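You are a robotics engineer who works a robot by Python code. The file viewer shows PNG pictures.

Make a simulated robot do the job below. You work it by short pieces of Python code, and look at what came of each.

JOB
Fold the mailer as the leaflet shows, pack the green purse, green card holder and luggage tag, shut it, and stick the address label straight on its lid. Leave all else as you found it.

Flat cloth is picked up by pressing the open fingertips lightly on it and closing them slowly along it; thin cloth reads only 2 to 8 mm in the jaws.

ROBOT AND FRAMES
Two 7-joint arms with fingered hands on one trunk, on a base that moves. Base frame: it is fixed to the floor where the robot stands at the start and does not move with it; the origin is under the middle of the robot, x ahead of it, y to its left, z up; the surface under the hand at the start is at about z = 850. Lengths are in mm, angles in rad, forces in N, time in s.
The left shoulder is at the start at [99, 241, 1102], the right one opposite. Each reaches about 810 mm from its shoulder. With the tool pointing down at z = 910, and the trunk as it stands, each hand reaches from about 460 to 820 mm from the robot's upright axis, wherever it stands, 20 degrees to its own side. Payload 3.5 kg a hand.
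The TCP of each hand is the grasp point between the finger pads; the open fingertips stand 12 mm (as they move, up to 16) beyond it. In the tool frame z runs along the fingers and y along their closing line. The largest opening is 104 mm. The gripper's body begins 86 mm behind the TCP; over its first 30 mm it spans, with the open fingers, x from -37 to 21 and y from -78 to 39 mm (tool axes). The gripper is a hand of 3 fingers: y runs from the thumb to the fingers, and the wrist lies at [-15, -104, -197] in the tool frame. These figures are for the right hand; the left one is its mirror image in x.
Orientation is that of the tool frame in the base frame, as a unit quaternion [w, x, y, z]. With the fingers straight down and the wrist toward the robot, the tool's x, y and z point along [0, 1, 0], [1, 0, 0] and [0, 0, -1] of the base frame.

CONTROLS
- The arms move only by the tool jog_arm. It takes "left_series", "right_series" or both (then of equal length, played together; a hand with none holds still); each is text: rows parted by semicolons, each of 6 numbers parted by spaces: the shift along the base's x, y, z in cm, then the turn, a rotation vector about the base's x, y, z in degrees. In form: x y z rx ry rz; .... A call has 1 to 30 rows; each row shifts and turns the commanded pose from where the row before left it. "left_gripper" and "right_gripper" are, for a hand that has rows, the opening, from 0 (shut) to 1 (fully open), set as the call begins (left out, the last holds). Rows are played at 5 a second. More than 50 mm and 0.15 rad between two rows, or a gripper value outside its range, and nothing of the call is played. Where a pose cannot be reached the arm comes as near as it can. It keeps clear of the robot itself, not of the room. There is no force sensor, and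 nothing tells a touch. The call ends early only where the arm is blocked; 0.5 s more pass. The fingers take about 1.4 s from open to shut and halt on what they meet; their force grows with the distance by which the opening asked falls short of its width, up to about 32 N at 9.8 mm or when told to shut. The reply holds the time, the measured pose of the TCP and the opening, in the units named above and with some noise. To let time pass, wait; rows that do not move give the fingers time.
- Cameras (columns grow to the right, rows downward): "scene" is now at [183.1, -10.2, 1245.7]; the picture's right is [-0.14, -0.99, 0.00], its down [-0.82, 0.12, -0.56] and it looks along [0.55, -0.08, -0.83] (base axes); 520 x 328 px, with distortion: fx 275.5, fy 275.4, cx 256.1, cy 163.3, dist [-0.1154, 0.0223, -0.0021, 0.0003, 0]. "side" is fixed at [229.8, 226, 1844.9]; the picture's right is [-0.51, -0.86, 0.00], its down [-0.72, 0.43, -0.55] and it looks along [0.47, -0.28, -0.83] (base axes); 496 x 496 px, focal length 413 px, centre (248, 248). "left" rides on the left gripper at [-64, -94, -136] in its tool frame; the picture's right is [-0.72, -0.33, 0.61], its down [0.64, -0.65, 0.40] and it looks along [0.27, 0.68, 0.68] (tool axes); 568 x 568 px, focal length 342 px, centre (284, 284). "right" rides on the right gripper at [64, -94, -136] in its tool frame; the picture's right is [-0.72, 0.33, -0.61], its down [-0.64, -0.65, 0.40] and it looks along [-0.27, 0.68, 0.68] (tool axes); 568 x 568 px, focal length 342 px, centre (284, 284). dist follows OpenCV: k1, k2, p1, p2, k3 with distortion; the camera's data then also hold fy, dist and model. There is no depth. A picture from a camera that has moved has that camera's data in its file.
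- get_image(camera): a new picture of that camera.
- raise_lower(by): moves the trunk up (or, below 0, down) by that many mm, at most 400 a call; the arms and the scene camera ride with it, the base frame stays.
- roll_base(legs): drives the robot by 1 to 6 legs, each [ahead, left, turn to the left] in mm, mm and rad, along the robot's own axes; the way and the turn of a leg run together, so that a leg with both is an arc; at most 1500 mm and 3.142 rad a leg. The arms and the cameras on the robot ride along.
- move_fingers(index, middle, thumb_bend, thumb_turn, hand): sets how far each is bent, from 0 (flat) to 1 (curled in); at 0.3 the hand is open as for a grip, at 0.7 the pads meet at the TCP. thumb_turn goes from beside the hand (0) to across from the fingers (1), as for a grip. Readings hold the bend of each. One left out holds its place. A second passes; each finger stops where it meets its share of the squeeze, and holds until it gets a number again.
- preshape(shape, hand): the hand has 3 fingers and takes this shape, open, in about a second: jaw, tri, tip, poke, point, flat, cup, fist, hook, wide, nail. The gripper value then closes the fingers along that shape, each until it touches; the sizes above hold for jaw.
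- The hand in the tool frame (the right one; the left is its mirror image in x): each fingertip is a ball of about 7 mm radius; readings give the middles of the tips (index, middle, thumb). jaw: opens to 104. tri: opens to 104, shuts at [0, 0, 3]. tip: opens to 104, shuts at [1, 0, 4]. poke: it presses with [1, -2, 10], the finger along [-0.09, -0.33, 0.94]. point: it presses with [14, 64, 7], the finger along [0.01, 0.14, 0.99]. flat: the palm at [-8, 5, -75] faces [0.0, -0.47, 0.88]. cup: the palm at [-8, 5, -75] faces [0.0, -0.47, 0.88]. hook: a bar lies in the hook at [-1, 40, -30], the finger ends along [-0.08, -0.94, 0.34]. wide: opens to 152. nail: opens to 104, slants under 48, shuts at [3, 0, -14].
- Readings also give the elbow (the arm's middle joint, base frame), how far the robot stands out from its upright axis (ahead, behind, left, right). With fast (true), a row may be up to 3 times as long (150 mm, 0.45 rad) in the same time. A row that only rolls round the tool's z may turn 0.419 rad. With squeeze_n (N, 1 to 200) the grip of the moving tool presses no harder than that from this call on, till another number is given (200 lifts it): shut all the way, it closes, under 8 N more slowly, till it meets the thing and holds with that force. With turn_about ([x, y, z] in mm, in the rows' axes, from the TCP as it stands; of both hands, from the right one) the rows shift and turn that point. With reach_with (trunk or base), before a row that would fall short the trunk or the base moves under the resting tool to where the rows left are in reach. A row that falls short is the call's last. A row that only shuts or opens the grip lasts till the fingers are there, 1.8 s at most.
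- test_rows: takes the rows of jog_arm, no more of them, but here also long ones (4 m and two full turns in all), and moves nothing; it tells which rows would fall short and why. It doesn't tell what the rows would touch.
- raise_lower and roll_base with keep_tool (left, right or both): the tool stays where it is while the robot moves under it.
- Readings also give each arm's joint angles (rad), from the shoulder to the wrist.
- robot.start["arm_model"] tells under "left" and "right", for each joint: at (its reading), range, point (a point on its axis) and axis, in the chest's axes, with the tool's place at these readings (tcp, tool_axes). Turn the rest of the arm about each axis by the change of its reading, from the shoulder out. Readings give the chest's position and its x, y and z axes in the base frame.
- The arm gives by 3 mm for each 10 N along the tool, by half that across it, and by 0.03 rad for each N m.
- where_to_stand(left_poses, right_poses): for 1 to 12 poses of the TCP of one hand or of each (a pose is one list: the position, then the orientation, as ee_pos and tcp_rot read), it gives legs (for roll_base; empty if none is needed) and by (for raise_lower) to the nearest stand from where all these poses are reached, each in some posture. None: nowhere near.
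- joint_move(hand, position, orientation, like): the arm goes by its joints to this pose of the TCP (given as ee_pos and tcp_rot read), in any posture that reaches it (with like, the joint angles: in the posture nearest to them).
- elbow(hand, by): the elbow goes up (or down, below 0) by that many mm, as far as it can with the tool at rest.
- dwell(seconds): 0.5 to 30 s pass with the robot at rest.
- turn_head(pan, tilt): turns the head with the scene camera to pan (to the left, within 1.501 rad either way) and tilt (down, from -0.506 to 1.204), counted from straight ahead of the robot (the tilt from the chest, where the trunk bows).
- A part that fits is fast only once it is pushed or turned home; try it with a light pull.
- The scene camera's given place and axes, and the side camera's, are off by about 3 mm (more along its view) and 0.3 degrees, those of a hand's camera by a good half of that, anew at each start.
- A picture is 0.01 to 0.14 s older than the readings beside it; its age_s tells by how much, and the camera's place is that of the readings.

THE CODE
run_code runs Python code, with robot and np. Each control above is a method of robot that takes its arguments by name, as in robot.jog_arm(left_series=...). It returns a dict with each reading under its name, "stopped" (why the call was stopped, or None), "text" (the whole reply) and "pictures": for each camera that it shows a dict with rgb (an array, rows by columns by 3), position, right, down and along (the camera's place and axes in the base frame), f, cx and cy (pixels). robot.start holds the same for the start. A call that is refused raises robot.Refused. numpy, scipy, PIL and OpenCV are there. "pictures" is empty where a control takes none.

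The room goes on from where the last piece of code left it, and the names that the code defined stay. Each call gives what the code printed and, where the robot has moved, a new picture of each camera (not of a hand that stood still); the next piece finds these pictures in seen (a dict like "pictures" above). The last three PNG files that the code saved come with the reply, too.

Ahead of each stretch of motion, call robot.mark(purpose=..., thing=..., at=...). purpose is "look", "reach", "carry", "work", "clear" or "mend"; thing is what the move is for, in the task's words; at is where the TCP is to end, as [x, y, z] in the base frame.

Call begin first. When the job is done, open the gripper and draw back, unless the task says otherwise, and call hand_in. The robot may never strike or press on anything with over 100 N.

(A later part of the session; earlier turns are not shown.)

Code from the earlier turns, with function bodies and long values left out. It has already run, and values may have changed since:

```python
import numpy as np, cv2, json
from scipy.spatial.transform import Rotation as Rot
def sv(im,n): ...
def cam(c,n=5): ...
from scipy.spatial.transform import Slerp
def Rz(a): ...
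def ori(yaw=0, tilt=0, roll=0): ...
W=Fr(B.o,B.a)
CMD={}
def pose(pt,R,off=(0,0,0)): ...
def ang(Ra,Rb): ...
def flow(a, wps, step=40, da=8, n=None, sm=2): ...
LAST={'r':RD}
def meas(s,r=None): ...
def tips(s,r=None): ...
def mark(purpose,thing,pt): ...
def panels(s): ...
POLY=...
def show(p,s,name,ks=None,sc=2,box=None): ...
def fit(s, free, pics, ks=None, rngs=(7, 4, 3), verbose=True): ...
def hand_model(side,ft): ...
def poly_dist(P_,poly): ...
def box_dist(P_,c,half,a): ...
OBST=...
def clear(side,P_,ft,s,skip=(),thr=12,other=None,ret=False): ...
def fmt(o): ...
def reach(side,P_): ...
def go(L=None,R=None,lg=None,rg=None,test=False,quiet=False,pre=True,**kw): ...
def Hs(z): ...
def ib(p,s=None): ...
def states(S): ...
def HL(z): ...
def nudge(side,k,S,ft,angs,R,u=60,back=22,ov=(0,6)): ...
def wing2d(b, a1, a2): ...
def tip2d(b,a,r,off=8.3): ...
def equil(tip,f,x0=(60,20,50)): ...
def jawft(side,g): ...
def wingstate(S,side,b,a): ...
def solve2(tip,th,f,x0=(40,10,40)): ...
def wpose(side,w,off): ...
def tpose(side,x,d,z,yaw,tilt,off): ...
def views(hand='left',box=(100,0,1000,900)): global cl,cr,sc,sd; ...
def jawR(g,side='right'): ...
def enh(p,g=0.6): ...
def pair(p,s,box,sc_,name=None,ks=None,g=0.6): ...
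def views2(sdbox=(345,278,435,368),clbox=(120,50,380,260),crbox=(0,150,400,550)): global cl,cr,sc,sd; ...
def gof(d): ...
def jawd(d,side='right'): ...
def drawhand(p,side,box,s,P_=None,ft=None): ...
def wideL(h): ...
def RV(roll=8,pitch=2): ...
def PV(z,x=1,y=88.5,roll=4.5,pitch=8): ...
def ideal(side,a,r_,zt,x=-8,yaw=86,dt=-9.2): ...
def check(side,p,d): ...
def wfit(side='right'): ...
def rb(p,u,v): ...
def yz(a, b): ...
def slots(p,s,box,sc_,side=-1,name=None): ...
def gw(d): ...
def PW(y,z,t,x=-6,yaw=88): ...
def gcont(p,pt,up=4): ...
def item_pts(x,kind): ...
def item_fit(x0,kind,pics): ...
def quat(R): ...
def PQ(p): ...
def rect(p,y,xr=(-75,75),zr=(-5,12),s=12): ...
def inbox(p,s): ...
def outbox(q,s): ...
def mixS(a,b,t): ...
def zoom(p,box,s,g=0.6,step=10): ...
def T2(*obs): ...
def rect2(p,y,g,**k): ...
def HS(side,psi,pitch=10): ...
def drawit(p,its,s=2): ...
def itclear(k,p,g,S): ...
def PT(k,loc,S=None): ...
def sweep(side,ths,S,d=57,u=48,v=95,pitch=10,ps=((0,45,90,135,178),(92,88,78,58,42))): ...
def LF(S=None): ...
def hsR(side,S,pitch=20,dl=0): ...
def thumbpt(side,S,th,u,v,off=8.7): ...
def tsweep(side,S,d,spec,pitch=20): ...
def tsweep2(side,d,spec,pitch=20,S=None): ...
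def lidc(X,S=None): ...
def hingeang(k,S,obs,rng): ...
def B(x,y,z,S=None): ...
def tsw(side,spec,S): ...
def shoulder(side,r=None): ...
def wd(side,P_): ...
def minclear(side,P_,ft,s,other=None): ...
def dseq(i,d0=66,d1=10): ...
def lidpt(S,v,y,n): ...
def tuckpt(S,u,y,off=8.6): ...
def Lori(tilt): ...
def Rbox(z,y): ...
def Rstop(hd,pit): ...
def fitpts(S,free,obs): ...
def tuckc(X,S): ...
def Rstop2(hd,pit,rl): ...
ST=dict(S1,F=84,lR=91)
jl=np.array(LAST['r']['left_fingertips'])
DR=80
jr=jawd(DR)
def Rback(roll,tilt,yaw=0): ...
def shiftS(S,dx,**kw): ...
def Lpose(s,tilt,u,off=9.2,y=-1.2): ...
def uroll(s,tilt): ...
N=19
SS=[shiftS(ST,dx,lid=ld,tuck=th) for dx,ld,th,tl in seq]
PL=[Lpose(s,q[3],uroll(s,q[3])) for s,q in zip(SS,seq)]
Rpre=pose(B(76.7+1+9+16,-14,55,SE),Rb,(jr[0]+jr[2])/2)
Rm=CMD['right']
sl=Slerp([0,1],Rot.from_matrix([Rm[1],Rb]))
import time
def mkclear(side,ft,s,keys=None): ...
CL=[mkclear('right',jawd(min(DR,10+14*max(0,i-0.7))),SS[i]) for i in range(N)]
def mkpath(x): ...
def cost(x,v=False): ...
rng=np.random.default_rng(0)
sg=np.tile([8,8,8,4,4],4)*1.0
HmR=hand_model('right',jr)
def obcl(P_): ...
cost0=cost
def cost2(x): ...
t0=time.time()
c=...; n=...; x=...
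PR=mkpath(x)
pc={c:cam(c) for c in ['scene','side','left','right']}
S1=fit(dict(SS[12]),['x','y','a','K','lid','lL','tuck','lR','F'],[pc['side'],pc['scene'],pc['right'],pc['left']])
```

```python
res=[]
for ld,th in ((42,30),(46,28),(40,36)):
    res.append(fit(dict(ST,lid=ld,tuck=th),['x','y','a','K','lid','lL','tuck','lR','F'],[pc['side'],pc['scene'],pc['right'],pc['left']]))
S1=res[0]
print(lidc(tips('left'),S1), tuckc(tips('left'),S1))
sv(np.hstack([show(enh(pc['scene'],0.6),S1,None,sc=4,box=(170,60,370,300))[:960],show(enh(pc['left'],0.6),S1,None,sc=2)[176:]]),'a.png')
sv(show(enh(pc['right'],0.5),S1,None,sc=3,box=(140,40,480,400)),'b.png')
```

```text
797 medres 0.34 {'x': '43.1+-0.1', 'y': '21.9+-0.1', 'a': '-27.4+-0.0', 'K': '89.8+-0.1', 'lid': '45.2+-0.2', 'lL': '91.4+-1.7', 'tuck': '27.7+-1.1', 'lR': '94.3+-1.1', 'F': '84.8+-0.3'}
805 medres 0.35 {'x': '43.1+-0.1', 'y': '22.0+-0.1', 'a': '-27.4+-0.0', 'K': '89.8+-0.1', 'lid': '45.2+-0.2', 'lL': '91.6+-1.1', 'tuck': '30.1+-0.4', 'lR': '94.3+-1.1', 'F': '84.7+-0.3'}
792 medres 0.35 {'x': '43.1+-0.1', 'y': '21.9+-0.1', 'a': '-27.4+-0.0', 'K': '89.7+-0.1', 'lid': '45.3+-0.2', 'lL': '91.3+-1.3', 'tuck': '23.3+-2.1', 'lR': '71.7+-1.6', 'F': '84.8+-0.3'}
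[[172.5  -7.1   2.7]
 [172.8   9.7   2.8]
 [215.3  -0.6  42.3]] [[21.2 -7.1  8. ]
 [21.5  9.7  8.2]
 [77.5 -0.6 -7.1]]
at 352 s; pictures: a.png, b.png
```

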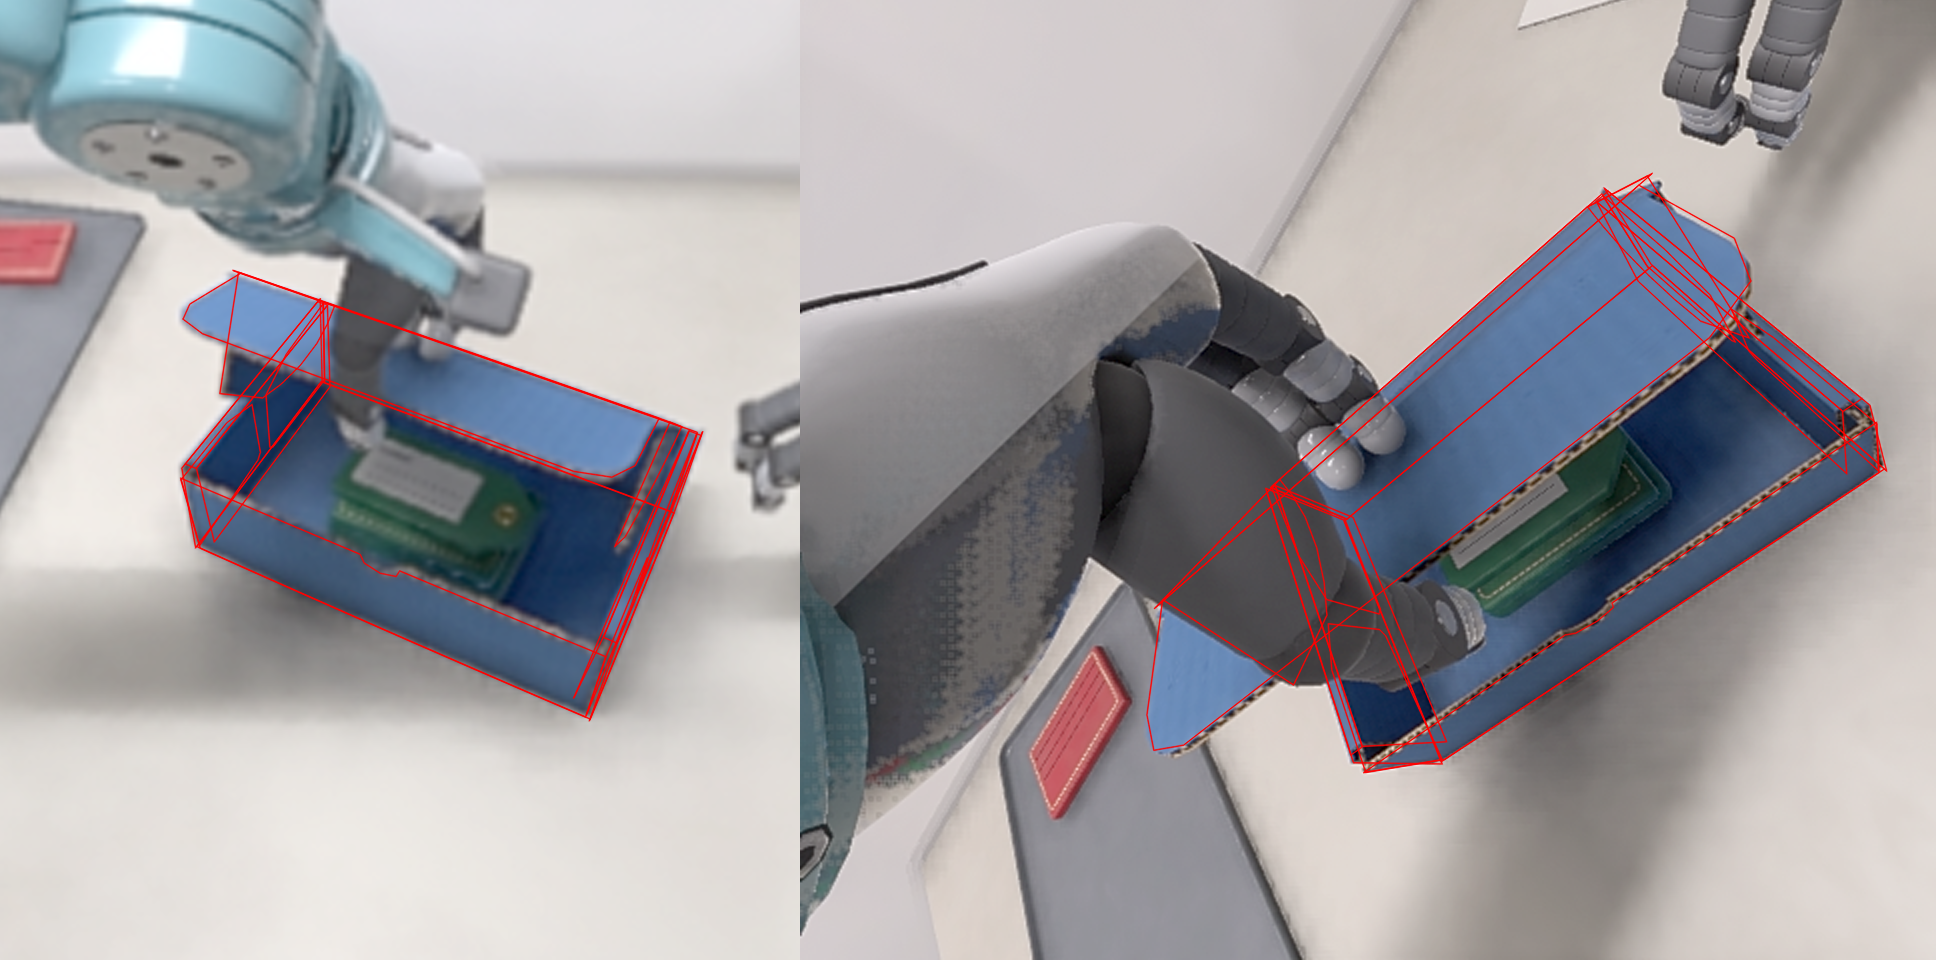

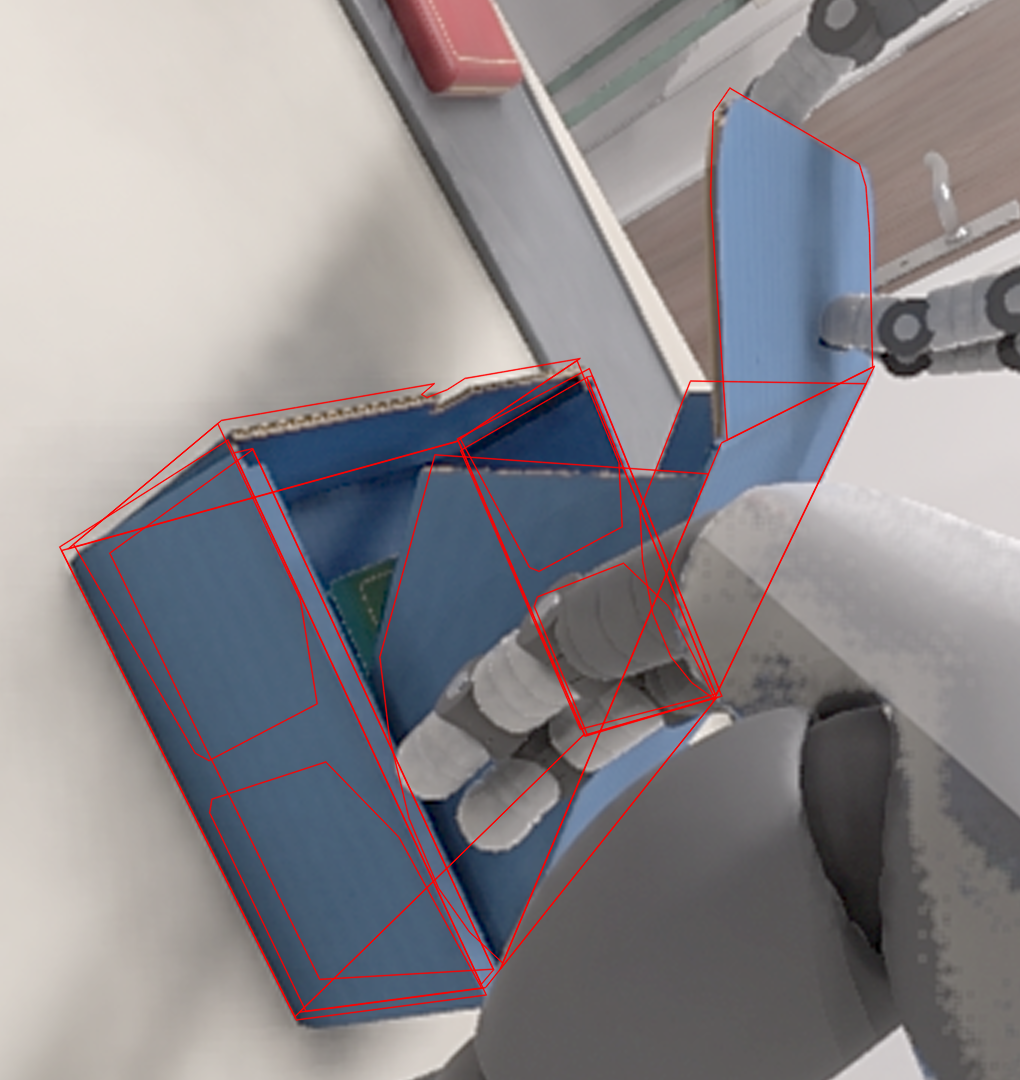

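```python
ST=dict(res[1],tuck=28.5,lR=92); A=ST['a']; CMD['left']=meas('left'); CMD['right']=meas('right'); Rm=CMD['right']; shR=shoulder('right')
jr=np.array(LAST['r']['right_fingertips']); jl=np.array(LAST['r']['left_fingertips']); print(jr)
def gaps(P_,s):
    c=clear('right',P_,jr,s,thr=40); th=min([v for k,v in c.items() if k[1] in('thumb','thtip')]+[40]); fi=min([v for k,v in c.items() if k[1] in('index','idxtip','middle','midtip')]+[40]); ot=min([v for k,v in c.items() if k[1] in('palm','wrist','cam')]+[40])
    return th,fi,ot
for roll,tilt,yaw in ((6,6,-1),(6,6,1),(6,10,1),(8,8,0),(8,8,2)):
    Rb=Rback(roll,tilt,yaw); P_=pose(B(76.7+1+9+5,-3,56),Rb,(jr[0]+jr[2])/2)
    print(roll,tilt,yaw,ib(P_[0]+jr@Rb.T,ST).round(1).tolist(),round(wd('right',P_)),gaps(P_,ST))
```

```text
[[  6.7  40.7   4. ]
 [-10.7  39.8   4. ]
 [  0.3 -40.3   3.3]]
6 6 -1 [[89.6, 37.4, 60.2], [106.9, 36.2, 58.3], [93.8, -43.4, 51.8]] 546 (1.8, 4.7, 40)
6 6 1 [[88.2, 37.3, 60.2], [105.5, 36.7, 58.3], [95.2, -43.3, 51.8]] 550 (3.5, 3.3, 40)
6 10 1 [[88.5, 36.9, 63.0], [105.8, 36.3, 61.0], [94.9, -42.9, 49.0]] 545 (3.0, 3.6, 40.0)
8 8 0 [[89.3, 37.2, 61.7], [106.5, 36.3, 59.1], [94.1, -43.2, 50.3]] 551 (2.9, 4.3, 40)
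8 8 2 [[87.9, 37.0, 61.7], [105.1, 36.8, 59.1], [95.5, -43.0, 50.3]] 556 (4.7, 2.9, 40)
at 352 s; pictures: none, as the robot has not moved
```

```python
Rb=Rback(6,8,1); Rpre=pose(B(76.7+1+9+5,-3,56),Rb,(jr[0]+jr[2])/2); print(gaps(Rpre,ST))
sl=Slerp([0,1],Rot.from_matrix([Rm[1],Rb])); print(ang(Rm[1],Rb))
Rw=[(B(75,-192,104),sl(0.5).as_matrix()),(B(110,-150,84),Rback(0,8,-4)),(B(112,-75,68),Rback(2,8,-2)),Rpre]
PR=flow(Rm,Rw,step=42,da=8,sm=1)
for i,q in enumerate(PR): print(i,ib(q[0],ST).round(),round(wd('right',q)),round(obcl(q)),(q[0]+q[1]@[-15,-104,-197]).round(),fmt(clear('right',q,jr,ST,thr=22,other=(CMD['left'],jl))))
print(reach('right',PR))
```

```text
(3.2, 3.4, 40)
28.108163038459907
0 [  48. -195.  114.] 413 70 [ -43. -284.  304.] 
1 [  73. -187.  104.] 447 36 [ -13. -295.  290.] 
2 [  93. -171.   94.] 462 23 [   2. -291.  277.] oR/idxtip:16.1 sR/idxtip:17.1 K/idxtip:18.4 KR/idxtip:19.5 iR/idxtip:20.3 lid/idxtip:21.4 lR/idxtip:21.4
3 [ 106. -147.   85.] 472 24 [  15. -276.  265.] K/idxtip:20.5 lid/idxtip:20.5 lR/idxtip:21.6
4 [ 111. -114.   76.] 492 35 [  39. -252.  257.] K/idxtip:22.0 lid/idxtip:22.0
5 [110. -77.  69.] 509 61 [  59. -221.  249.] oR/thumb:15.4 oR/thtip:16.3 K/thumb:17.3 K/thtip:17.8 KR/thumb:17.8 KR/thtip:18.1 sR/thumb:18.4 sR/thtip:19.4 K/idxtip:19.6 lid/idxtip:19.6 iR/thumb:21.0 lid/thtip:21.3 iR/thtip:21.5 lid/thumb:21.6
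6 [104. -40.  64.] 529 87 [  80. -190.  243.] K/thumb:10.2 lid/thumb:10.2 K/thtip:11.2 lid/thtip:11.2 K/idxtip:12.7 lid/idxtip:12.9 K/index:14.8 lid/index:14.8 lR/thumb:18.4 lR/thtip:19.4 sR/thumb:22.0
7 [96. -4. 59.] 548 115 [  99. -157.  237.] K/thumb:3.2 lid/thumb:3.2 K/idxtip:3.4 lid/idxtip:4.0 K/thtip:4.2 lid/thtip:4.2 K/index:5.0 lid/index:5.0 K/midtip:20.7 lid/midtip:21.6 K/middle:21.8 lid/middle:21.8
every row is in reach
at 352 s; pictures: scene, side
```

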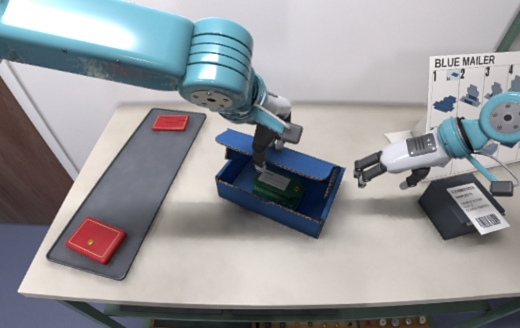

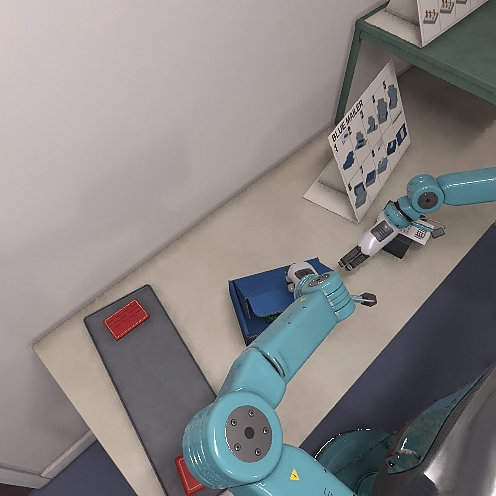

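```python
Rw=[(B(62,-178,116),Rback(-10,6,2)),(B(96,-118,100),Rback(-4,5,-4)),(B(106,-55,76),Rback(2,7,-2)),Rpre]
PR=flow(Rm,Rw,step=42,da=8,sm=1)
ok=True
for i,q in enumerate(PR):
    c=clear('right',q,jr,ST,thr=18,other=(CMD['left'],jl)); print(i,ib(q[0],ST).round(),round(wd('right',q)),round(obcl(q)),fmt(c))
    if obcl(q)<38 or (i<len(PR)-2 and c and min(c.values())<9): ok=False
print(reach('right',PR),ok)
if ok:
    mark('reach','back wall of the mailer',PR[-1][0]); r=go(R=PR)
    pc={c:cam(c) for c in ['scene','side','left','right']}
    S1=fit(dict(ST),['x','y','a','K','lid','tuck','F'],[pc['side'],pc['scene'],pc['right'],pc['left']])
    print(gaps(meas('right'),S1),tuckc(tips('left'),S1))
```

```text
0 [  38. -190.  121.] 387 98 
1 [  56. -177.  116.] 398 88 
2 [  75. -152.  109.] 423 73 lid/idxtip:12.2 lR/idxtip:12.2
3 [  92. -119.   99.] 454 69 
4 [101. -81.  86.] 489 74 oR/thtip:12.8 K/thtip:13.9 KR/thtip:14.4 K/idxtip:15.8 lid/idxtip:15.8 sR/thtip:15.8 lid/thtip:16.5 iR/thtip:17.0 lR/thtip:17.6
5 [101. -42.  72.] 520 92 K/idxtip:10.5 lid/idxtip:10.5 K/thtip:10.6 lid/thtip:10.6 K/thumb:11.1 lid/thumb:11.1 K/index:16.9 lid/index:16.9 lR/thumb:17.1
6 [96. -4. 59.] 548 115 K/thumb:3.2 lid/thumb:3.2 K/idxtip:3.4 lid/idxtip:4.0 K/thtip:4.2 lid/thtip:4.2 K/index:5.0 lid/index:5.0
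every row is in reach True
right T [128.5 -25.7  59.6] ypr [63.5  8.2  5.9] err [ 2.1 -0.5  0.4] aerr [ 0.2 -0.2 -0.1] gap 63.7 bend [0.45, 0.45, 0.47, 0.99]
   tips [[140.9, 13.7, 62.2], [156.0, 5.2, 60.2], [109.8, -60.4, 50.6]] q [1.543, 0.403, -1.773, 0.887, 2.363, -0.78, -0.979]
834 medres 0.53 {'x': '43.1+-0.1', 'y': '21.8+-0.1', 'a': '-27.4+-0.0', 'K': '88.3+-0.1', 'lid': '47.6+-0.1', 'tuck': '29.7+-0.5', 'F': '84.9+-0.3'}
(3.4, 4.0, 40) [[21.5 -7.4 10.7]
 [21.2  8.4 10.7]
 [78.5 -1.  -1.6]]
at 354 s; pictures: scene, right, side
```

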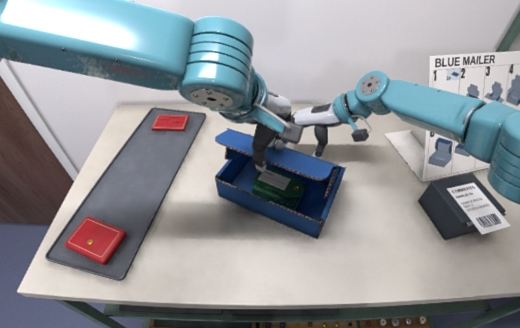

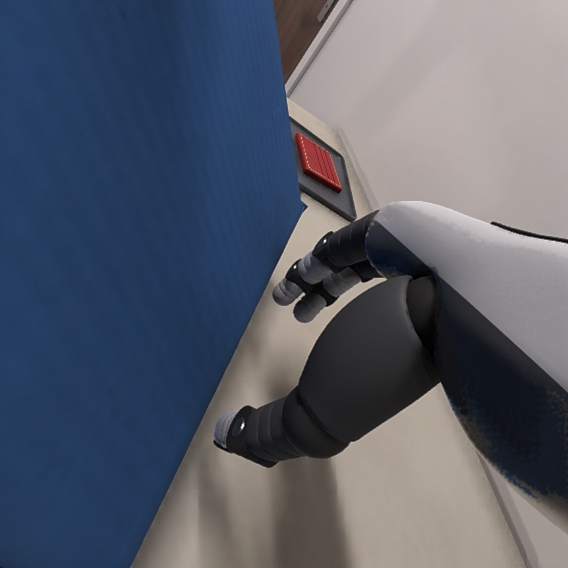

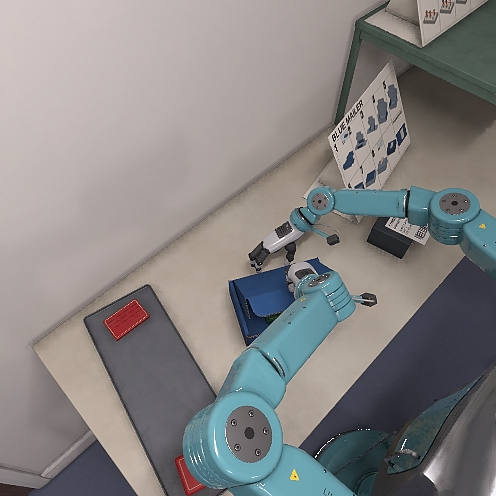

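```python
from scipy.optimize import brentq
ST=dict(ST); CMD['left']=meas('left'); CMD['right']=meas('right')
print(tuckc(tips('left'),ST), ib(tips('right'),ST))
DL=90
def jL(d): return np.array([[-6,d/2-0.3,3.8],[11,d/2-0.5,3.7],[0,-d/2-0.4,3.0]])
def corner(s,u,off,d,gap,y=-1.0):
    j=jL(d)
    def f(t):
        P_=pose(tuckpt(s,u,y,off),Lori(t),j[2]); return -lidc(P_[0]+j[:2].mean(0)@P_[1].T,s)[0,2]-(8.6+gap)
    ts=np.arange(-50,60,0.25); v=np.array([f(t) for t in ts]); t=ts[np.argmin(np.abs(v))]
    return pose(tuckpt(s,u,y,off),Lori(t),j[2]),t
SE=shiftS(ST,-25,lid=46,tuck=26.5)
Lend,t=corner(SE,74,11.5,DL,0); print(t,lidc(Lend[0]+jL(DL)@Lend[1].T,SE))
PL=[];PR=[];Rm=CMD['right']; dxb=B(1,0,0)-B(0,0,0)
wend=150-lidc(Lend[0]+jL(DL)@Lend[1].T,SE)[0,0]
for dx,q,d,tl in [(0,20,61,-5),(-5,13,72,-9),(-12,4,85,-13),(-19,-wend*0.45,90,-17),(-25,-wend,90,t)]:
    s=shiftS(ST,dx,lid=45.6,tuck=28.5 if q>0 else 26.5); j=jL(d)
    fp=tuckpt(s,q,1.5,8.6) if q>0 else lidpt(s,150+q,1.5,-8.6)
    P_=pose(fp,Lori(tl),j[:2].mean(0)); PL.append(P_); PR.append((Rm[0]+(dx-3.5)*dxb,Rm[1]))
    print(ib(P_[0],ST).round(),round(wd('left',P_)),tuckc(P_[0]+j@P_[1].T,s)[2],fmt(clear('left',P_,j,s,thr=8,other=(PR[-1],jr))),'|',fmt(clear('right',PR[-1],jr,s,thr=2,other=(P_,j))))
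print(min(clear('left',PL[-1],jL(90),None,thr=200,other=(PR[-1],jr)).items(),key=lambda kv:kv[1]))
go(L=PL,R=PR,test=True)
```

```text
[[21.1 -7.5  8.5]
 [20.8  8.3  8.5]
 [77.6 -1.1 -5.9]] [[ 90.6  37.7  62.2]
 [107.9  37.   60.2]
 [ 97.1 -42.5  50.6]]
-23.5 [[136.8  -7.   -8.4]
 [137.   10.   -8.4]
 [221.4  -1.   22.7]]
[-76.  -1. 198.] 399 [80.  -1.  -2.4] tuck/idxtip:0.6 tuck/midtip:0.6 tuck/thtip:6.4 | K/thumb:1.7 lid/thumb:1.7
[-79.  -1. 199.] 411 [84.5 -1.   0.4] tuck/idxtip:0.6 tuck/midtip:0.6 lid/idxtip:7.5 lid/midtip:7.7 | K/thumb:1.7 lid/thumb:1.7
[-83.  -1. 200.] 422 [88.9 -1.   4.7] tuck/idxtip:0.6 tuck/midtip:0.6 lid/idxtip:1.4 lid/midtip:1.6 | K/thumb:1.7 lid/thumb:1.7
[-80.  -1. 196.] 440 [80.8 -1.   4. ] lid/idxtip:0.6 lid/midtip:0.6 tuck/midtip:2.4 tuck/idxtip:2.5 tuck/thtip:7.6 | K/thumb:1.7 lid/thumb:1.7
[-79.  -1. 195.] 467 [73.9 -1.  11. ] lid/idxtip:0.6 lid/midtip:0.6 tuck/thtip:5.4 tuck/midtip:7.7 tuck/idxtip:7.8 | K/thumb:1.7 lid/thumb:1.7
(('otherhand', 'middle'), 74.7)
every row is in reach
left fingertips at the last pose, as now bent (base frame): [[533.0, -87.0, 1030.0], [537.0, -71.0, 1030.0], [482.0, -68.0, 1054.0]]
right fingertips at the last pose, as now bent (base frame): [[656.0, -72.0, 912.0], [672.0, -76.0, 910.0], [643.0, -152.0, 901.0]]
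at 354 s; pictures: scene, side
```

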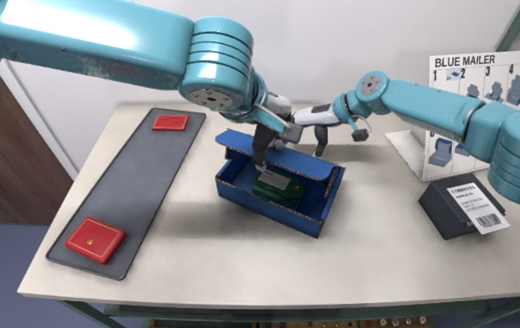

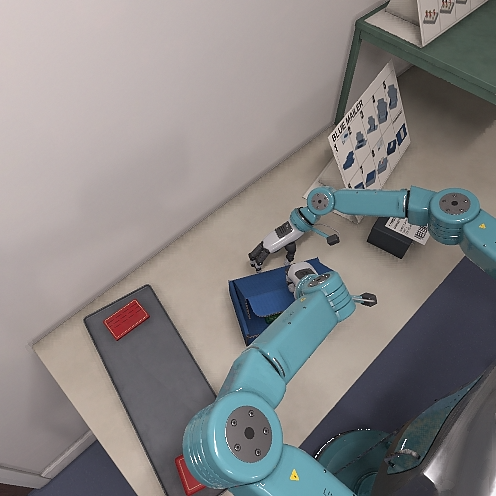

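```python
mark('mend','tuck flap of the mailer',PL[-1][0])
r=go(L=PL,R=PR,lg=gw(DL))
pc={c:cam(c) for c in ['scene','side','left','right']}
S1=fit(dict(SE),['x','y','a','K','lid','tuck','F'],[pc['side'],pc['scene'],pc['left']])
print(np.array(r['left_fingertips']),lidc(tips('left'),S1),tuckc(tips('left'),S1),ib(tips('right'),S1))
sv(np.hstack([show(enh(pc['scene'],0.6),S1,None,sc=4,box=(170,60,370,300))[:960],show(enh(pc['left'],0.6),S1,None,sc=2)[176:]]),'a.png')
```

```text
left T [-30.1  57.5 197.5] ypr [-27.5 -23.7  -0.2] err [-2.8  0.2  2. ] aerr [-0.   0.3 -0.1] gap 72.4 bend [0.47, 0.41, 0.41, 0.99]
   tips [[-5.3, 38.9, 178.3], [10.4, 49.0, 175.8], [-68.2, 78.0, 212.5]] q [2.056, 0.141, -1.873, 1.487, 1.789, -1.206, 0.817]
right T [105.9 -14.6  60.9] ypr [62.8  8.3  5.5] err [ 2.7 -2.   1.3] aerr [-0.2 -0.4 -0.7] gap 64.9 bend [0.44, 0.45, 0.46, 1.0]
   tips [[120.9, 23.5, 62.8], [133.8, 16.0, 61.6], [87.5, -50.5, 51.9]] q [1.578, 0.48, -1.829, 1.105, 2.293, -0.653, -0.843]
559 medres 0.31 {'x': '19.5+-0.4', 'y': '32.6+-0.2', 'a': '-25.8+-0.1', 'K': '77.9+-0.4', 'lid': '61.6+-0.5', 'tuck': '26.5+-0.7', 'F': '84.7+-0.4'}
[[ -5.   35.7   5.3]
 [ 11.2  45.2   3.8]
 [  0.5 -45.7   3.7]] [[158.7  -5.1  -6.3]
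 [149.7  10.8 -10.7]
 [237.    2.7  15.5]] [[ 5.  -5.1  9.5]
 [-5.1 10.8  9.5]
 [84.8  2.7 24.9]] [[ 95.2  36.   62.8]
 [110.1  34.8  61.6]
 [ 97.4 -45.2  51.9]]
at 355 s; pictures: scene, right, left, side, a.png
```

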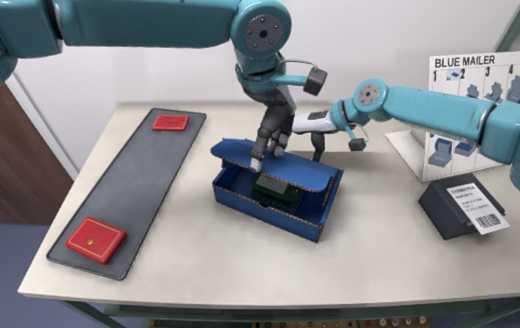

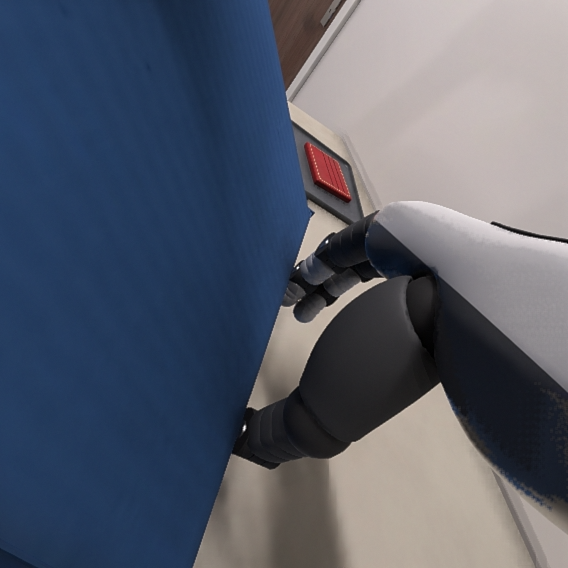

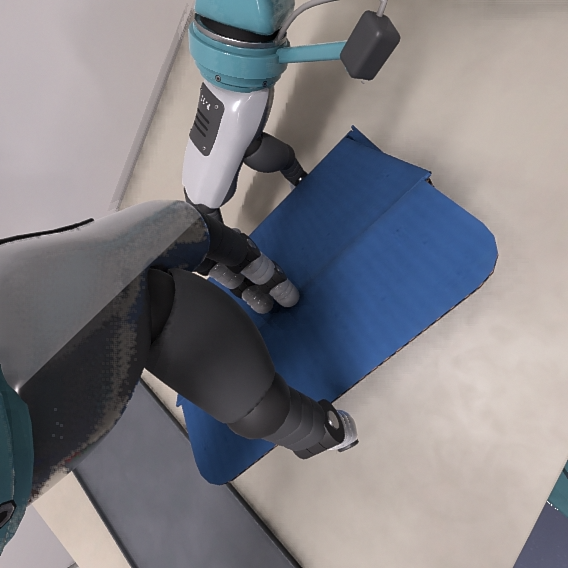

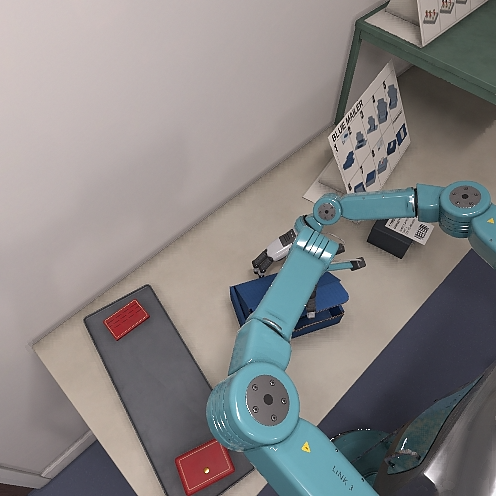

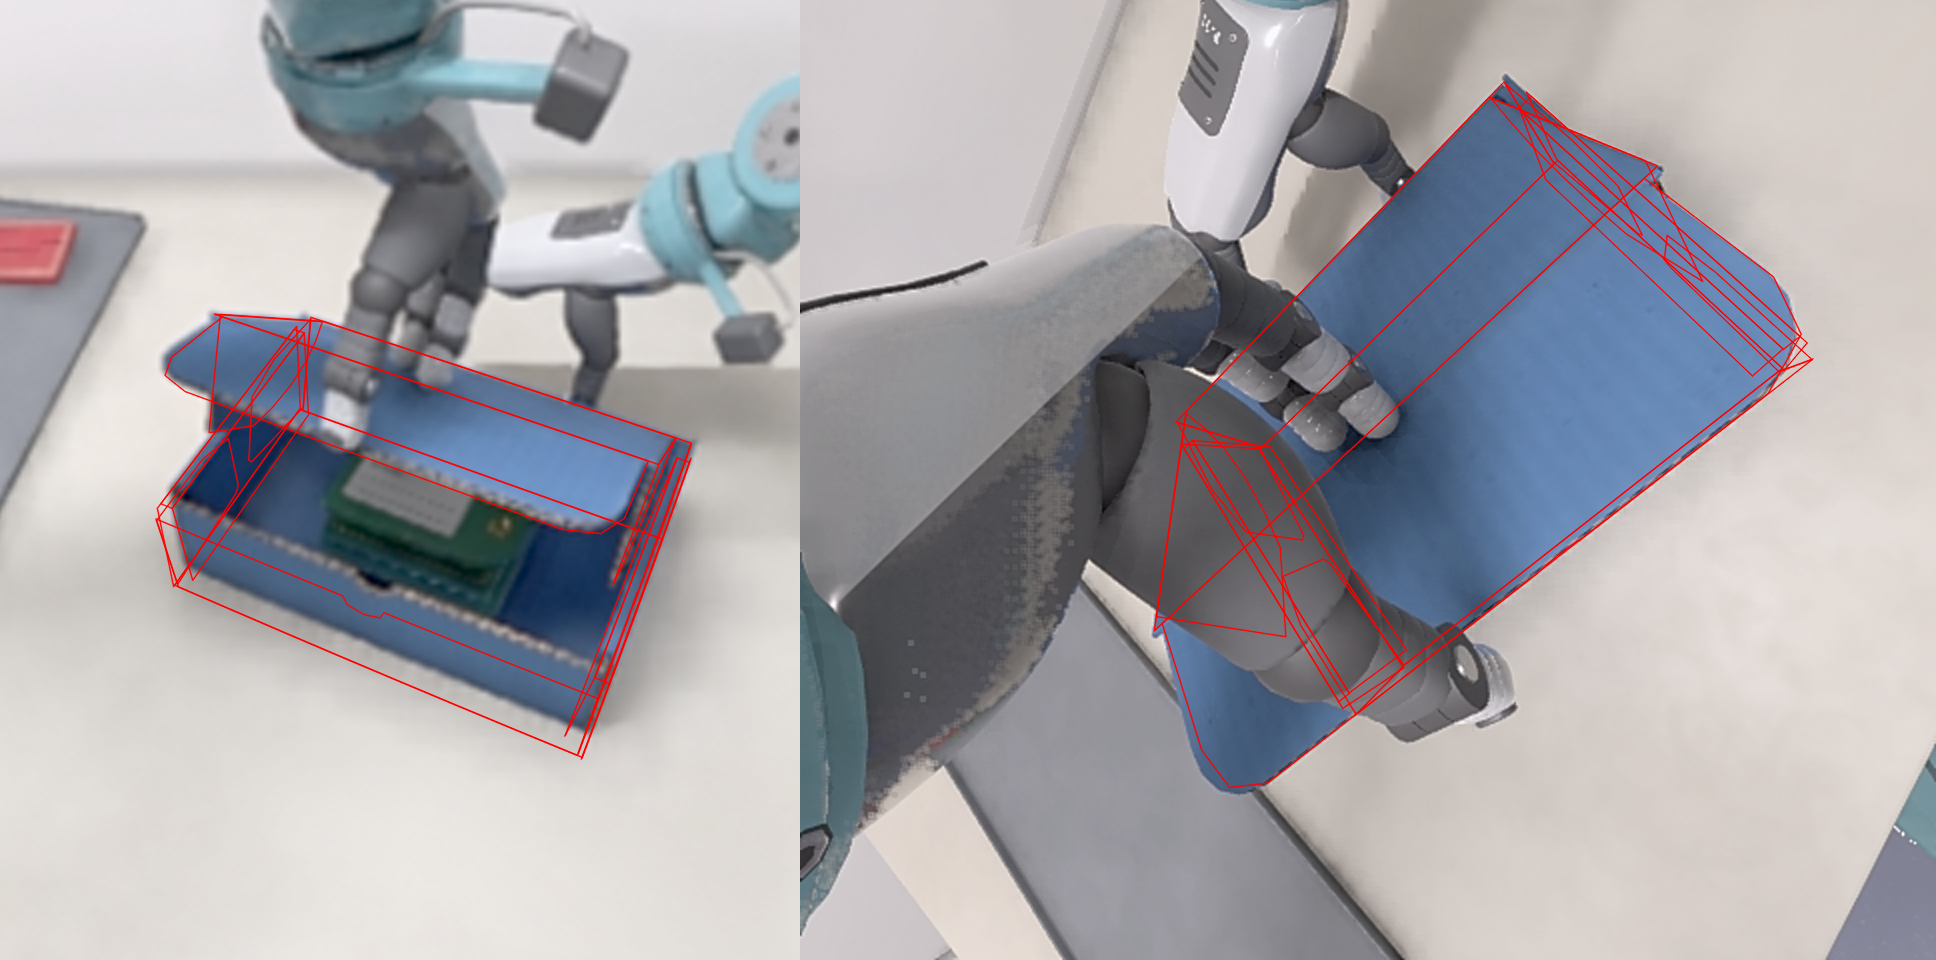

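```python
for s0 in (dict(SE,x=SE['x']+8,y=SE['y']-4,K=86,lid=52),dict(SE,x=SE['x']+5,y=SE['y']-2,K=90,lid=48,pit=-3,z=5),dict(SE,x=SE['x']+5,y=SE['y']-2,K=88,lid=54,pit=3,z=5)):
    S1=fit(s0,['x','y','z','a','K','lid','tuck','F','pit'],[pc['side'],pc['scene'],pc['left'],pc['right']])
    print(lidc(tips('left'),S1),tuckc(tips('left'),S1),ib(tips('right'),S1))
sv(np.hstack([show(enh(pc['scene'],0.6),S1,None,sc=4,box=(170,60,370,300))[:960],show(enh(pc['left'],0.6),S1,None,sc=2)[176:]]),'a.png')
pair(pc['side'],S1,(200,226,370,376),5,'b.png');
```

```text
743 medres 0.2 {'x': '31.3+-0.4', 'y': '27.2+-0.2', 'z': '1.8+-0.4', 'a': '-25.7+-0.0', 'K': '89.5+-0.1', 'lid': '50.4+-0.4', 'tuck': '23.7+-0.6', 'F': '73.7+-0.2', 'pit': '0.4+-0.3'}
[[157.   -5.3  -5.8]
 [147.9  10.6 -10.3]
 [235.3   2.6  15.9]] [[ 4.1 -5.3  8.1]
 [-6.1 10.6  8.6]
 [84.4  2.6 19.7]] [[ 82.3  35.6  62.8]
 [ 97.2  34.4  61.6]
 [ 84.4 -45.6  51.9]]
742 medres 0.21 {'x': '31.3+-0.4', 'y': '27.1+-0.2', 'z': '1.7+-0.4', 'a': '-25.7+-0.0', 'K': '89.5+-0.1', 'lid': '50.4+-0.4', 'tuck': '23.6+-0.5', 'F': '73.7+-0.2', 'pit': '0.3+-0.3'}
[[157.   -5.3  -5.9]
 [147.9  10.6 -10.3]
 [235.3   2.6  15.8]] [[ 4.  -5.3  8.2]
 [-6.1 10.6  8.6]
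 [84.4  2.6 19.7]] [[ 82.3  35.6  62.8]
 [ 97.1  34.4  61.6]
 [ 84.4 -45.6  51.9]]
720 medres 0.2 {'x': '30.8+-0.4', 'y': '27.4+-0.2', 'z': '2.3+-0.4', 'a': '-25.7+-0.0', 'K': '89.5+-0.2', 'lid': '50.9+-0.4', 'tuck': '23.7+-0.6', 'F': '83.5+-0.9', 'pit': '0.8+-0.3'}
[[157.   -5.3  -5.8]
 [147.9  10.6 -10.3]
 [235.3   2.6  15.9]] [[ 4.1 -5.3  8.1]
 [-6.  10.6  8.6]
 [84.4  2.6 19.8]] [[ 82.9  35.6  62.8]
 [ 97.8  34.4  61.6]
 [ 85.  -45.6  51.9]]
at 355 s; pictures: a.png, b.png
```

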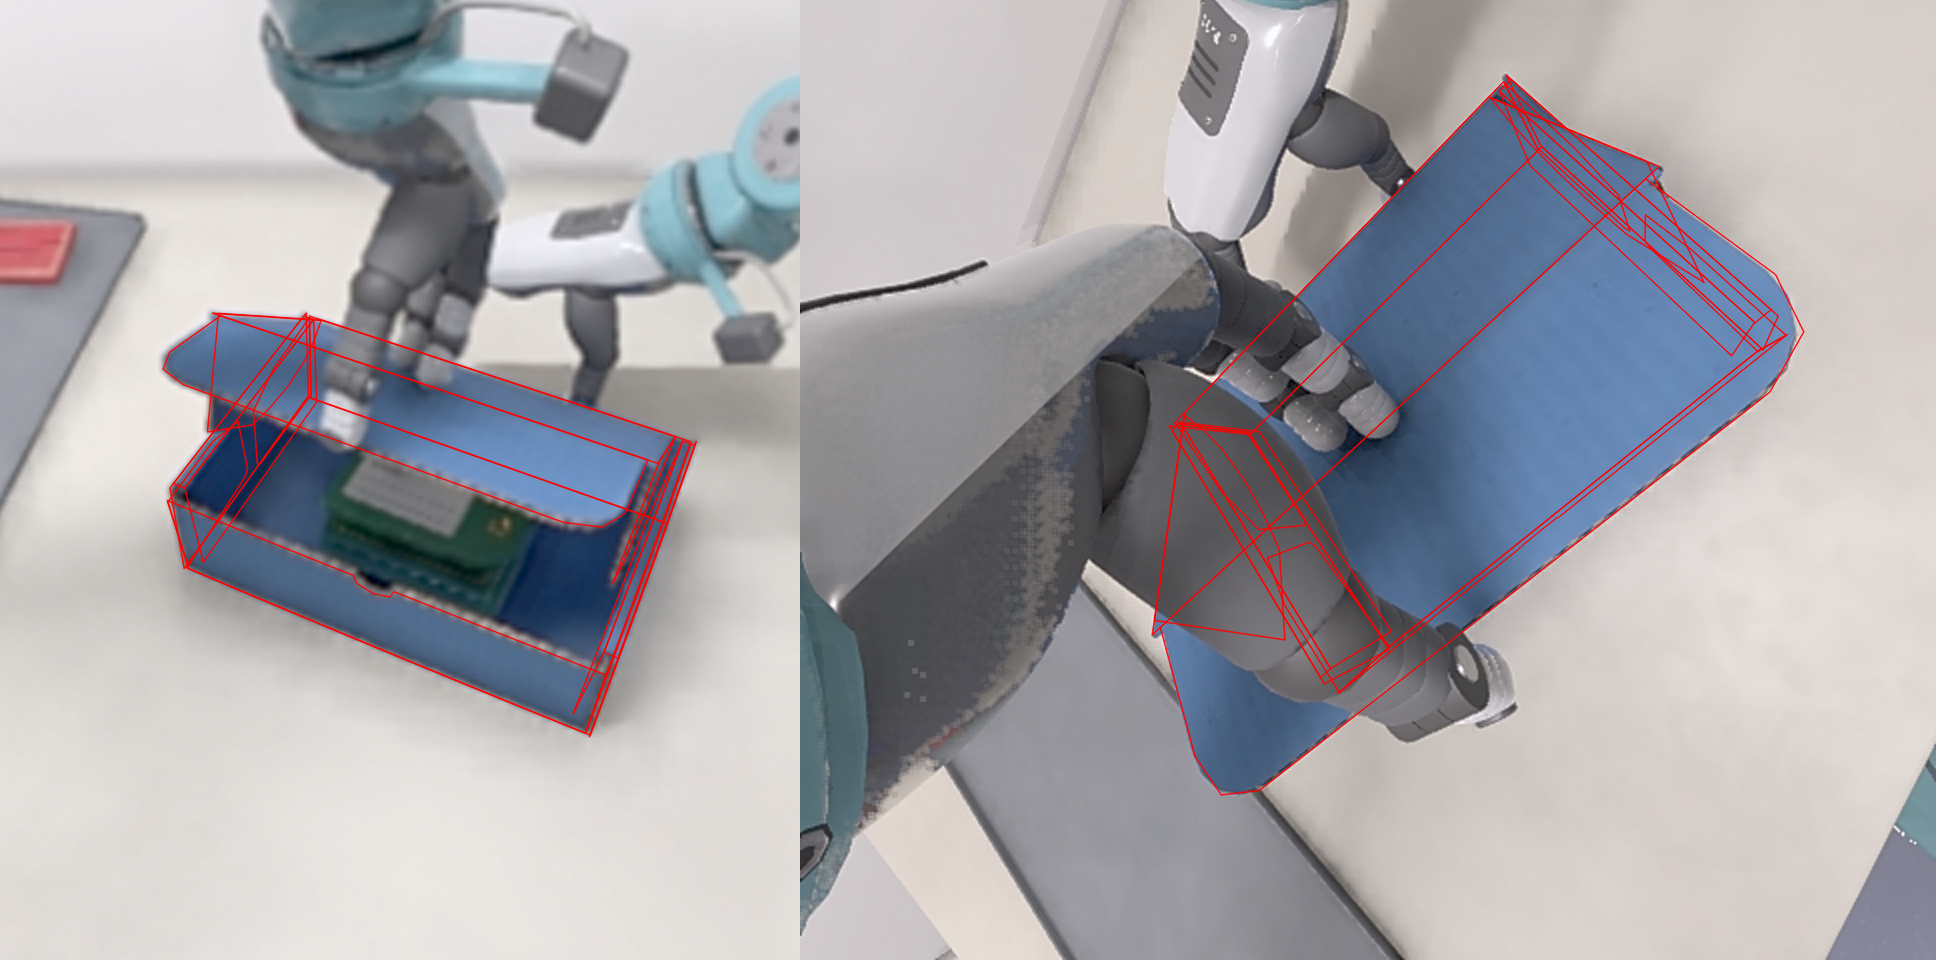

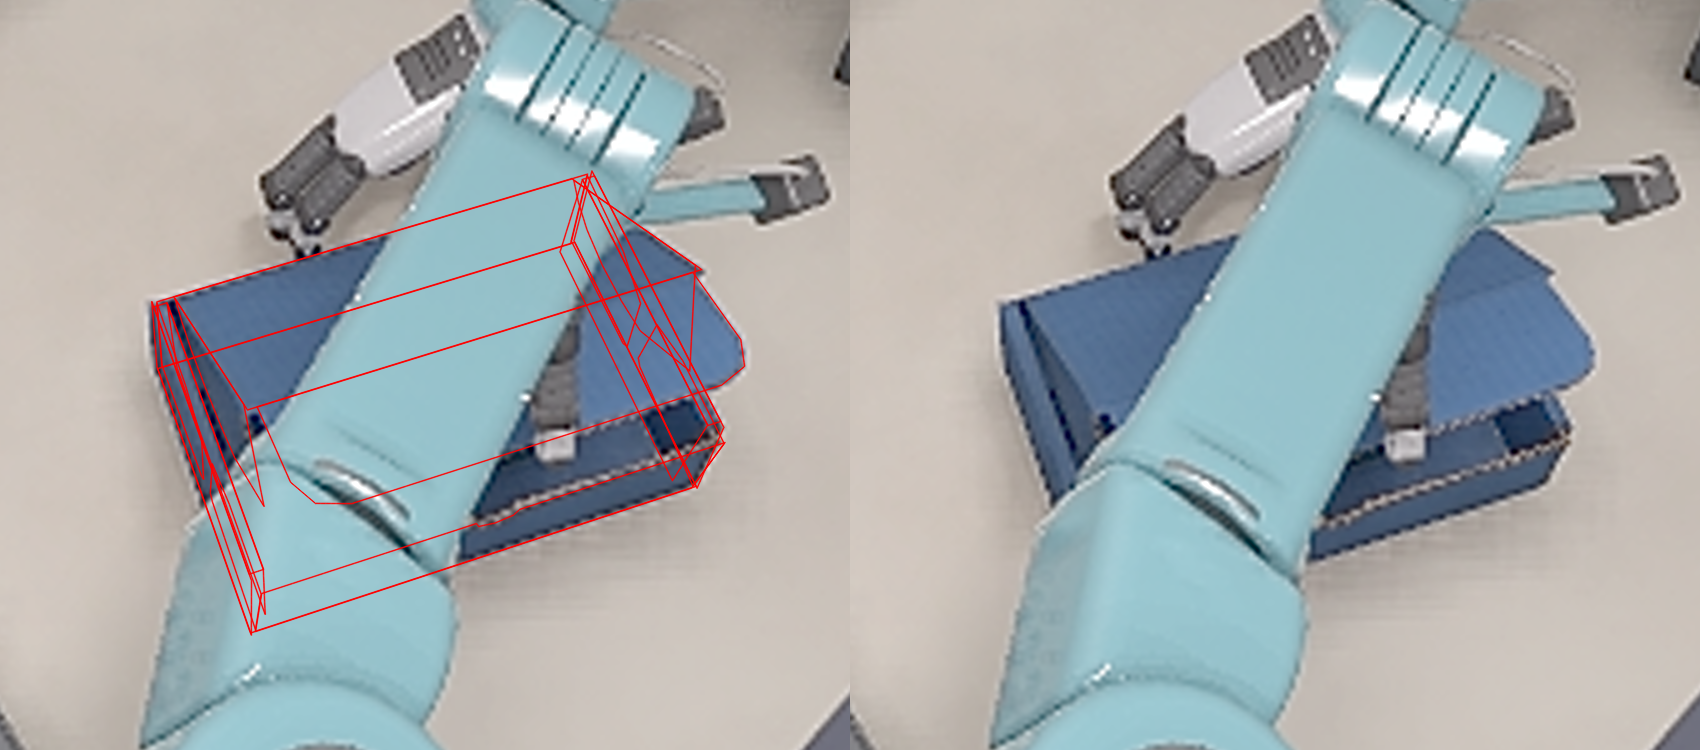

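```python
ST=dict(S1,pit=0,z=1.2,x=31.2,y=27.2,lid=50.4,F=84.5); A=ST['a']
Lm=meas('left'); jn=np.array(LAST['r']['left_fingertips']); j=np.array([[-6,45.2,3.8],[11.2,45.2,3.8],[0.5,-45.7,3.7]])
print(lidc(tips('left'),ST), CMD['left'][0]-Lm[0])
def LoriR(t,rl): return ori(A,t,rl)
SE=shiftS(ST,-3,lid=51,tuck=23.5)
def solve_t(s,u,off,gap,rl,y=0.0,k=1):
    ts=np.arange(-50,60,0.1); best=None
    o,av,ay,an=LF(s); tp=tuckpt(s,u,y,off)
    v=np.array([-((tp+LoriR(t,rl)@(j[k]-j[2]))-o)@an-(8.6+gap) for t in ts]); t=ts[np.argmin(np.abs(v))]
    return pose(tp,LoriR(t,rl),j[2]),t
Lend,t=solve_t(SE,55,11,0,-7); print(t,lidc(Lend[0]+j@Lend[1].T,SE),tuckc(Lend[0]+j@Lend[1].T,SE))
m0=lidc(tips('left'),ST)[1]; m1=lidc(Lend[0]+j@Lend[1].T,SE)[1]
PL=[]
for f,rl,s in [(0,-7,ST),(0.25,-7,ST),(0.55,-7,SE),(0.82,-7,SE),(1,-7,SE)]:
    m=m0+(m1-m0)*f; P_=pose(lidpt(s,m[0],m[1],-8.4),LoriR(-23.7+(t+23.7)*f**1.5,rl),j[1]); PL.append(P_)
    print(ib(P_[0],ST).round(1),tuckc(P_[0]+j@P_[1].T,s)[2],lidc(P_[0]+j@P_[1].T,s)[:2].tolist(),fmt(clear('left',P_,j,s,thr=6,other=(meas('right'),jr))))
go(L=PL,test=True)
```

```text
[[156.7  -5.3  -6.9]
 [147.6  10.6 -11.3]
 [235.1   2.6  14.4]] [ 2.8 -0.2 -2. ]
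-25.99999999999966 [[117.1 -11.3 -10.2]
 [115.8   5.8  -8.6]
 [204.8  -0.   11.8]] [[-34.2 -11.3  -3.8]
 [-34.8   5.8  -5.8]
 [ 55.   -0.   11. ]]
[-69.9   2.1 196.4] [84.9  4.4 19.4] [[149.0, -6.5, -10.0], [147.6, 10.6, -8.4]] lid/midtip:0.4 tuck/midtip:0.7 lid/idxtip:2.0 tuck/idxtip:2.1
[-63.7   0.9 191.5] [77.5  3.3 16.6] [[141.0, -7.7, -10.0], [139.7, 9.4, -8.4]] lid/midtip:0.4 lid/idxtip:2.0 tuck/midtip:5.3 tuck/idxtip:5.5
[-60.1  -0.4 184.8] [68.6  2.  14.4] [[131.4, -9.1, -10.0], [130.1, 8.0, -8.4]] lid/midtip:0.4 lid/idxtip:2.0
[-53.2  -1.7 179.9] [60.5  0.8 12.2] [[122.9, -10.4, -10.0], [121.5, 6.7, -8.4]] lid/midtip:0.4 lid/idxtip:2.0 tuck/thtip:3.7
[-48.6  -2.5 176.6] [55.1  0.  10.9] [[117.1, -11.3, -10.0], [115.8, 5.8, -8.4]] lid/midtip:0.4 lid/idxtip:2.0 tuck/thtip:2.4
every row is in reach
left fingertips at the last pose, as now bent (base frame): [[554.0, -97.0, 1007.0], [565.0, -83.0, 1002.0], [485.0, -71.0, 1044.0]]
at 355 s; pictures: scene, side
```

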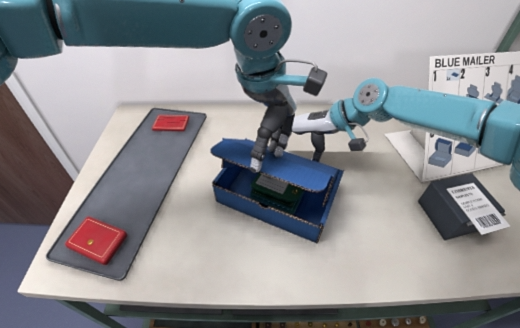

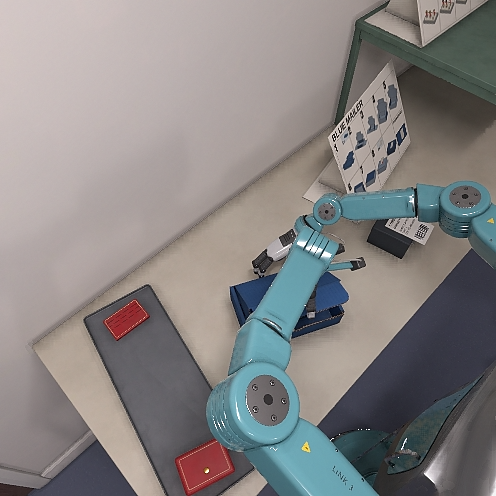

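```python
CMD['left']=meas('left'); Lm=CMD['left']
def edgeuo(al): return 65.3+7.2*np.sin(np.radians(al)),1.2+7.2*np.cos(np.radians(al))
PL=[]; idx=tips('left')[0]
# approach: pivot about the caught index
def about_index(s,u,off):
    tp=tuckpt(s,u,0.5,off); dv=ib(idx,ST)-ib(tp,ST); t=np.degrees(np.arctan2(dv[2],dv[0]))+np.degrees(np.arctan2(1.2,np.hypot(dv[0],dv[2])))
    return pose(tp,LoriR(t,0),j[2]),t
P_,t=about_index(ST,75,12); PL.append(P_); print(t)
P_,t0_=about_index(ST,*edgeuo(40)); PL.append(P_); print(t0_,lidc(P_[0]+j@P_[1].T,ST))
SS=[ST,ST]
for lean,th,gap in [(50.5,33,3),(52,44,3),(53.5,55,3),(55,66,3)]:
    s=shiftS(ST,-1.5,lid=lean+0.5,tuck=th); t=t0_
    for _ in range(3):
        al=40-(lean+th-(49.9+23.7))+(t-t0_); P_,t=solve_t(s,*edgeuo(al),gap,0,y=0.5)
    PL.append(P_); SS.append(s); print(lean,th,'al',round(al),'tilt',round(t,1),ib(P_[0],ST).round(),lidc(P_[0]+j@P_[1].T,s)[1],fmt(clear('left',P_,j,s,thr=6,other=(meas('right'),jr))))
mark('work','tuck flap of the mailer',PL[-1][0])
r=go(L=PL)
pc={c:cam(c) for c in ['scene','side','left','right']}
S1=fit(dict(SS[-1]),['x','y','a','K','lid','tuck'],[pc['side'],pc['scene'],pc['left'],pc['right']])
print(np.array(r['left_fingertips']),lidc(tips('left'),S1),tuckc(tips('left'),S1),ib(tips('right'),S1))
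sv(np.hstack([show(enh(pc['scene'],0.6),S1,None,sc=4,box=(170,60,370,300))[:960],show(enh(pc['left'],0.6),S1,None,sc=2)[176:]]),'a.png')
```

```text
-17.822108797358112
-13.384352288754982 [[135.5  -6.  -18.8]
 [135.5  11.2 -18.8]
 [216.7   0.5  22. ]]
50.5 33 al 32 tilt -11.1 [-62.   0. 177.] [132.   11.2 -11.6] tuck/thtip:-0.3 lid/idxtip:3.6 lid/midtip:3.6
52 44 al 29 tilt -1.5 [-66.   0. 167.] [131.6  11.2 -11.6] tuck/thtip:-0.2 lid/idxtip:3.6 lid/midtip:3.6
53.5 55 al 26 tilt 7.6 [-67.  -0. 157.] [130.2  11.2 -11.6] tuck/thtip:-0.2 lid/idxtip:3.6 lid/midtip:3.6
55 66 al 21 tilt 15.8 [-66.   0. 146.] [127.4  11.2 -11.6] tuck/thtip:-0.2 lid/idxtip:3.6 lid/midtip:3.6
Traceback (most recent call last):
  File "code225", line 17, in <module>
    r=go(L=PL)
Refused: row 4 steps farther than a row can; nothing moved
at 355 s; pictures: scene, side
```

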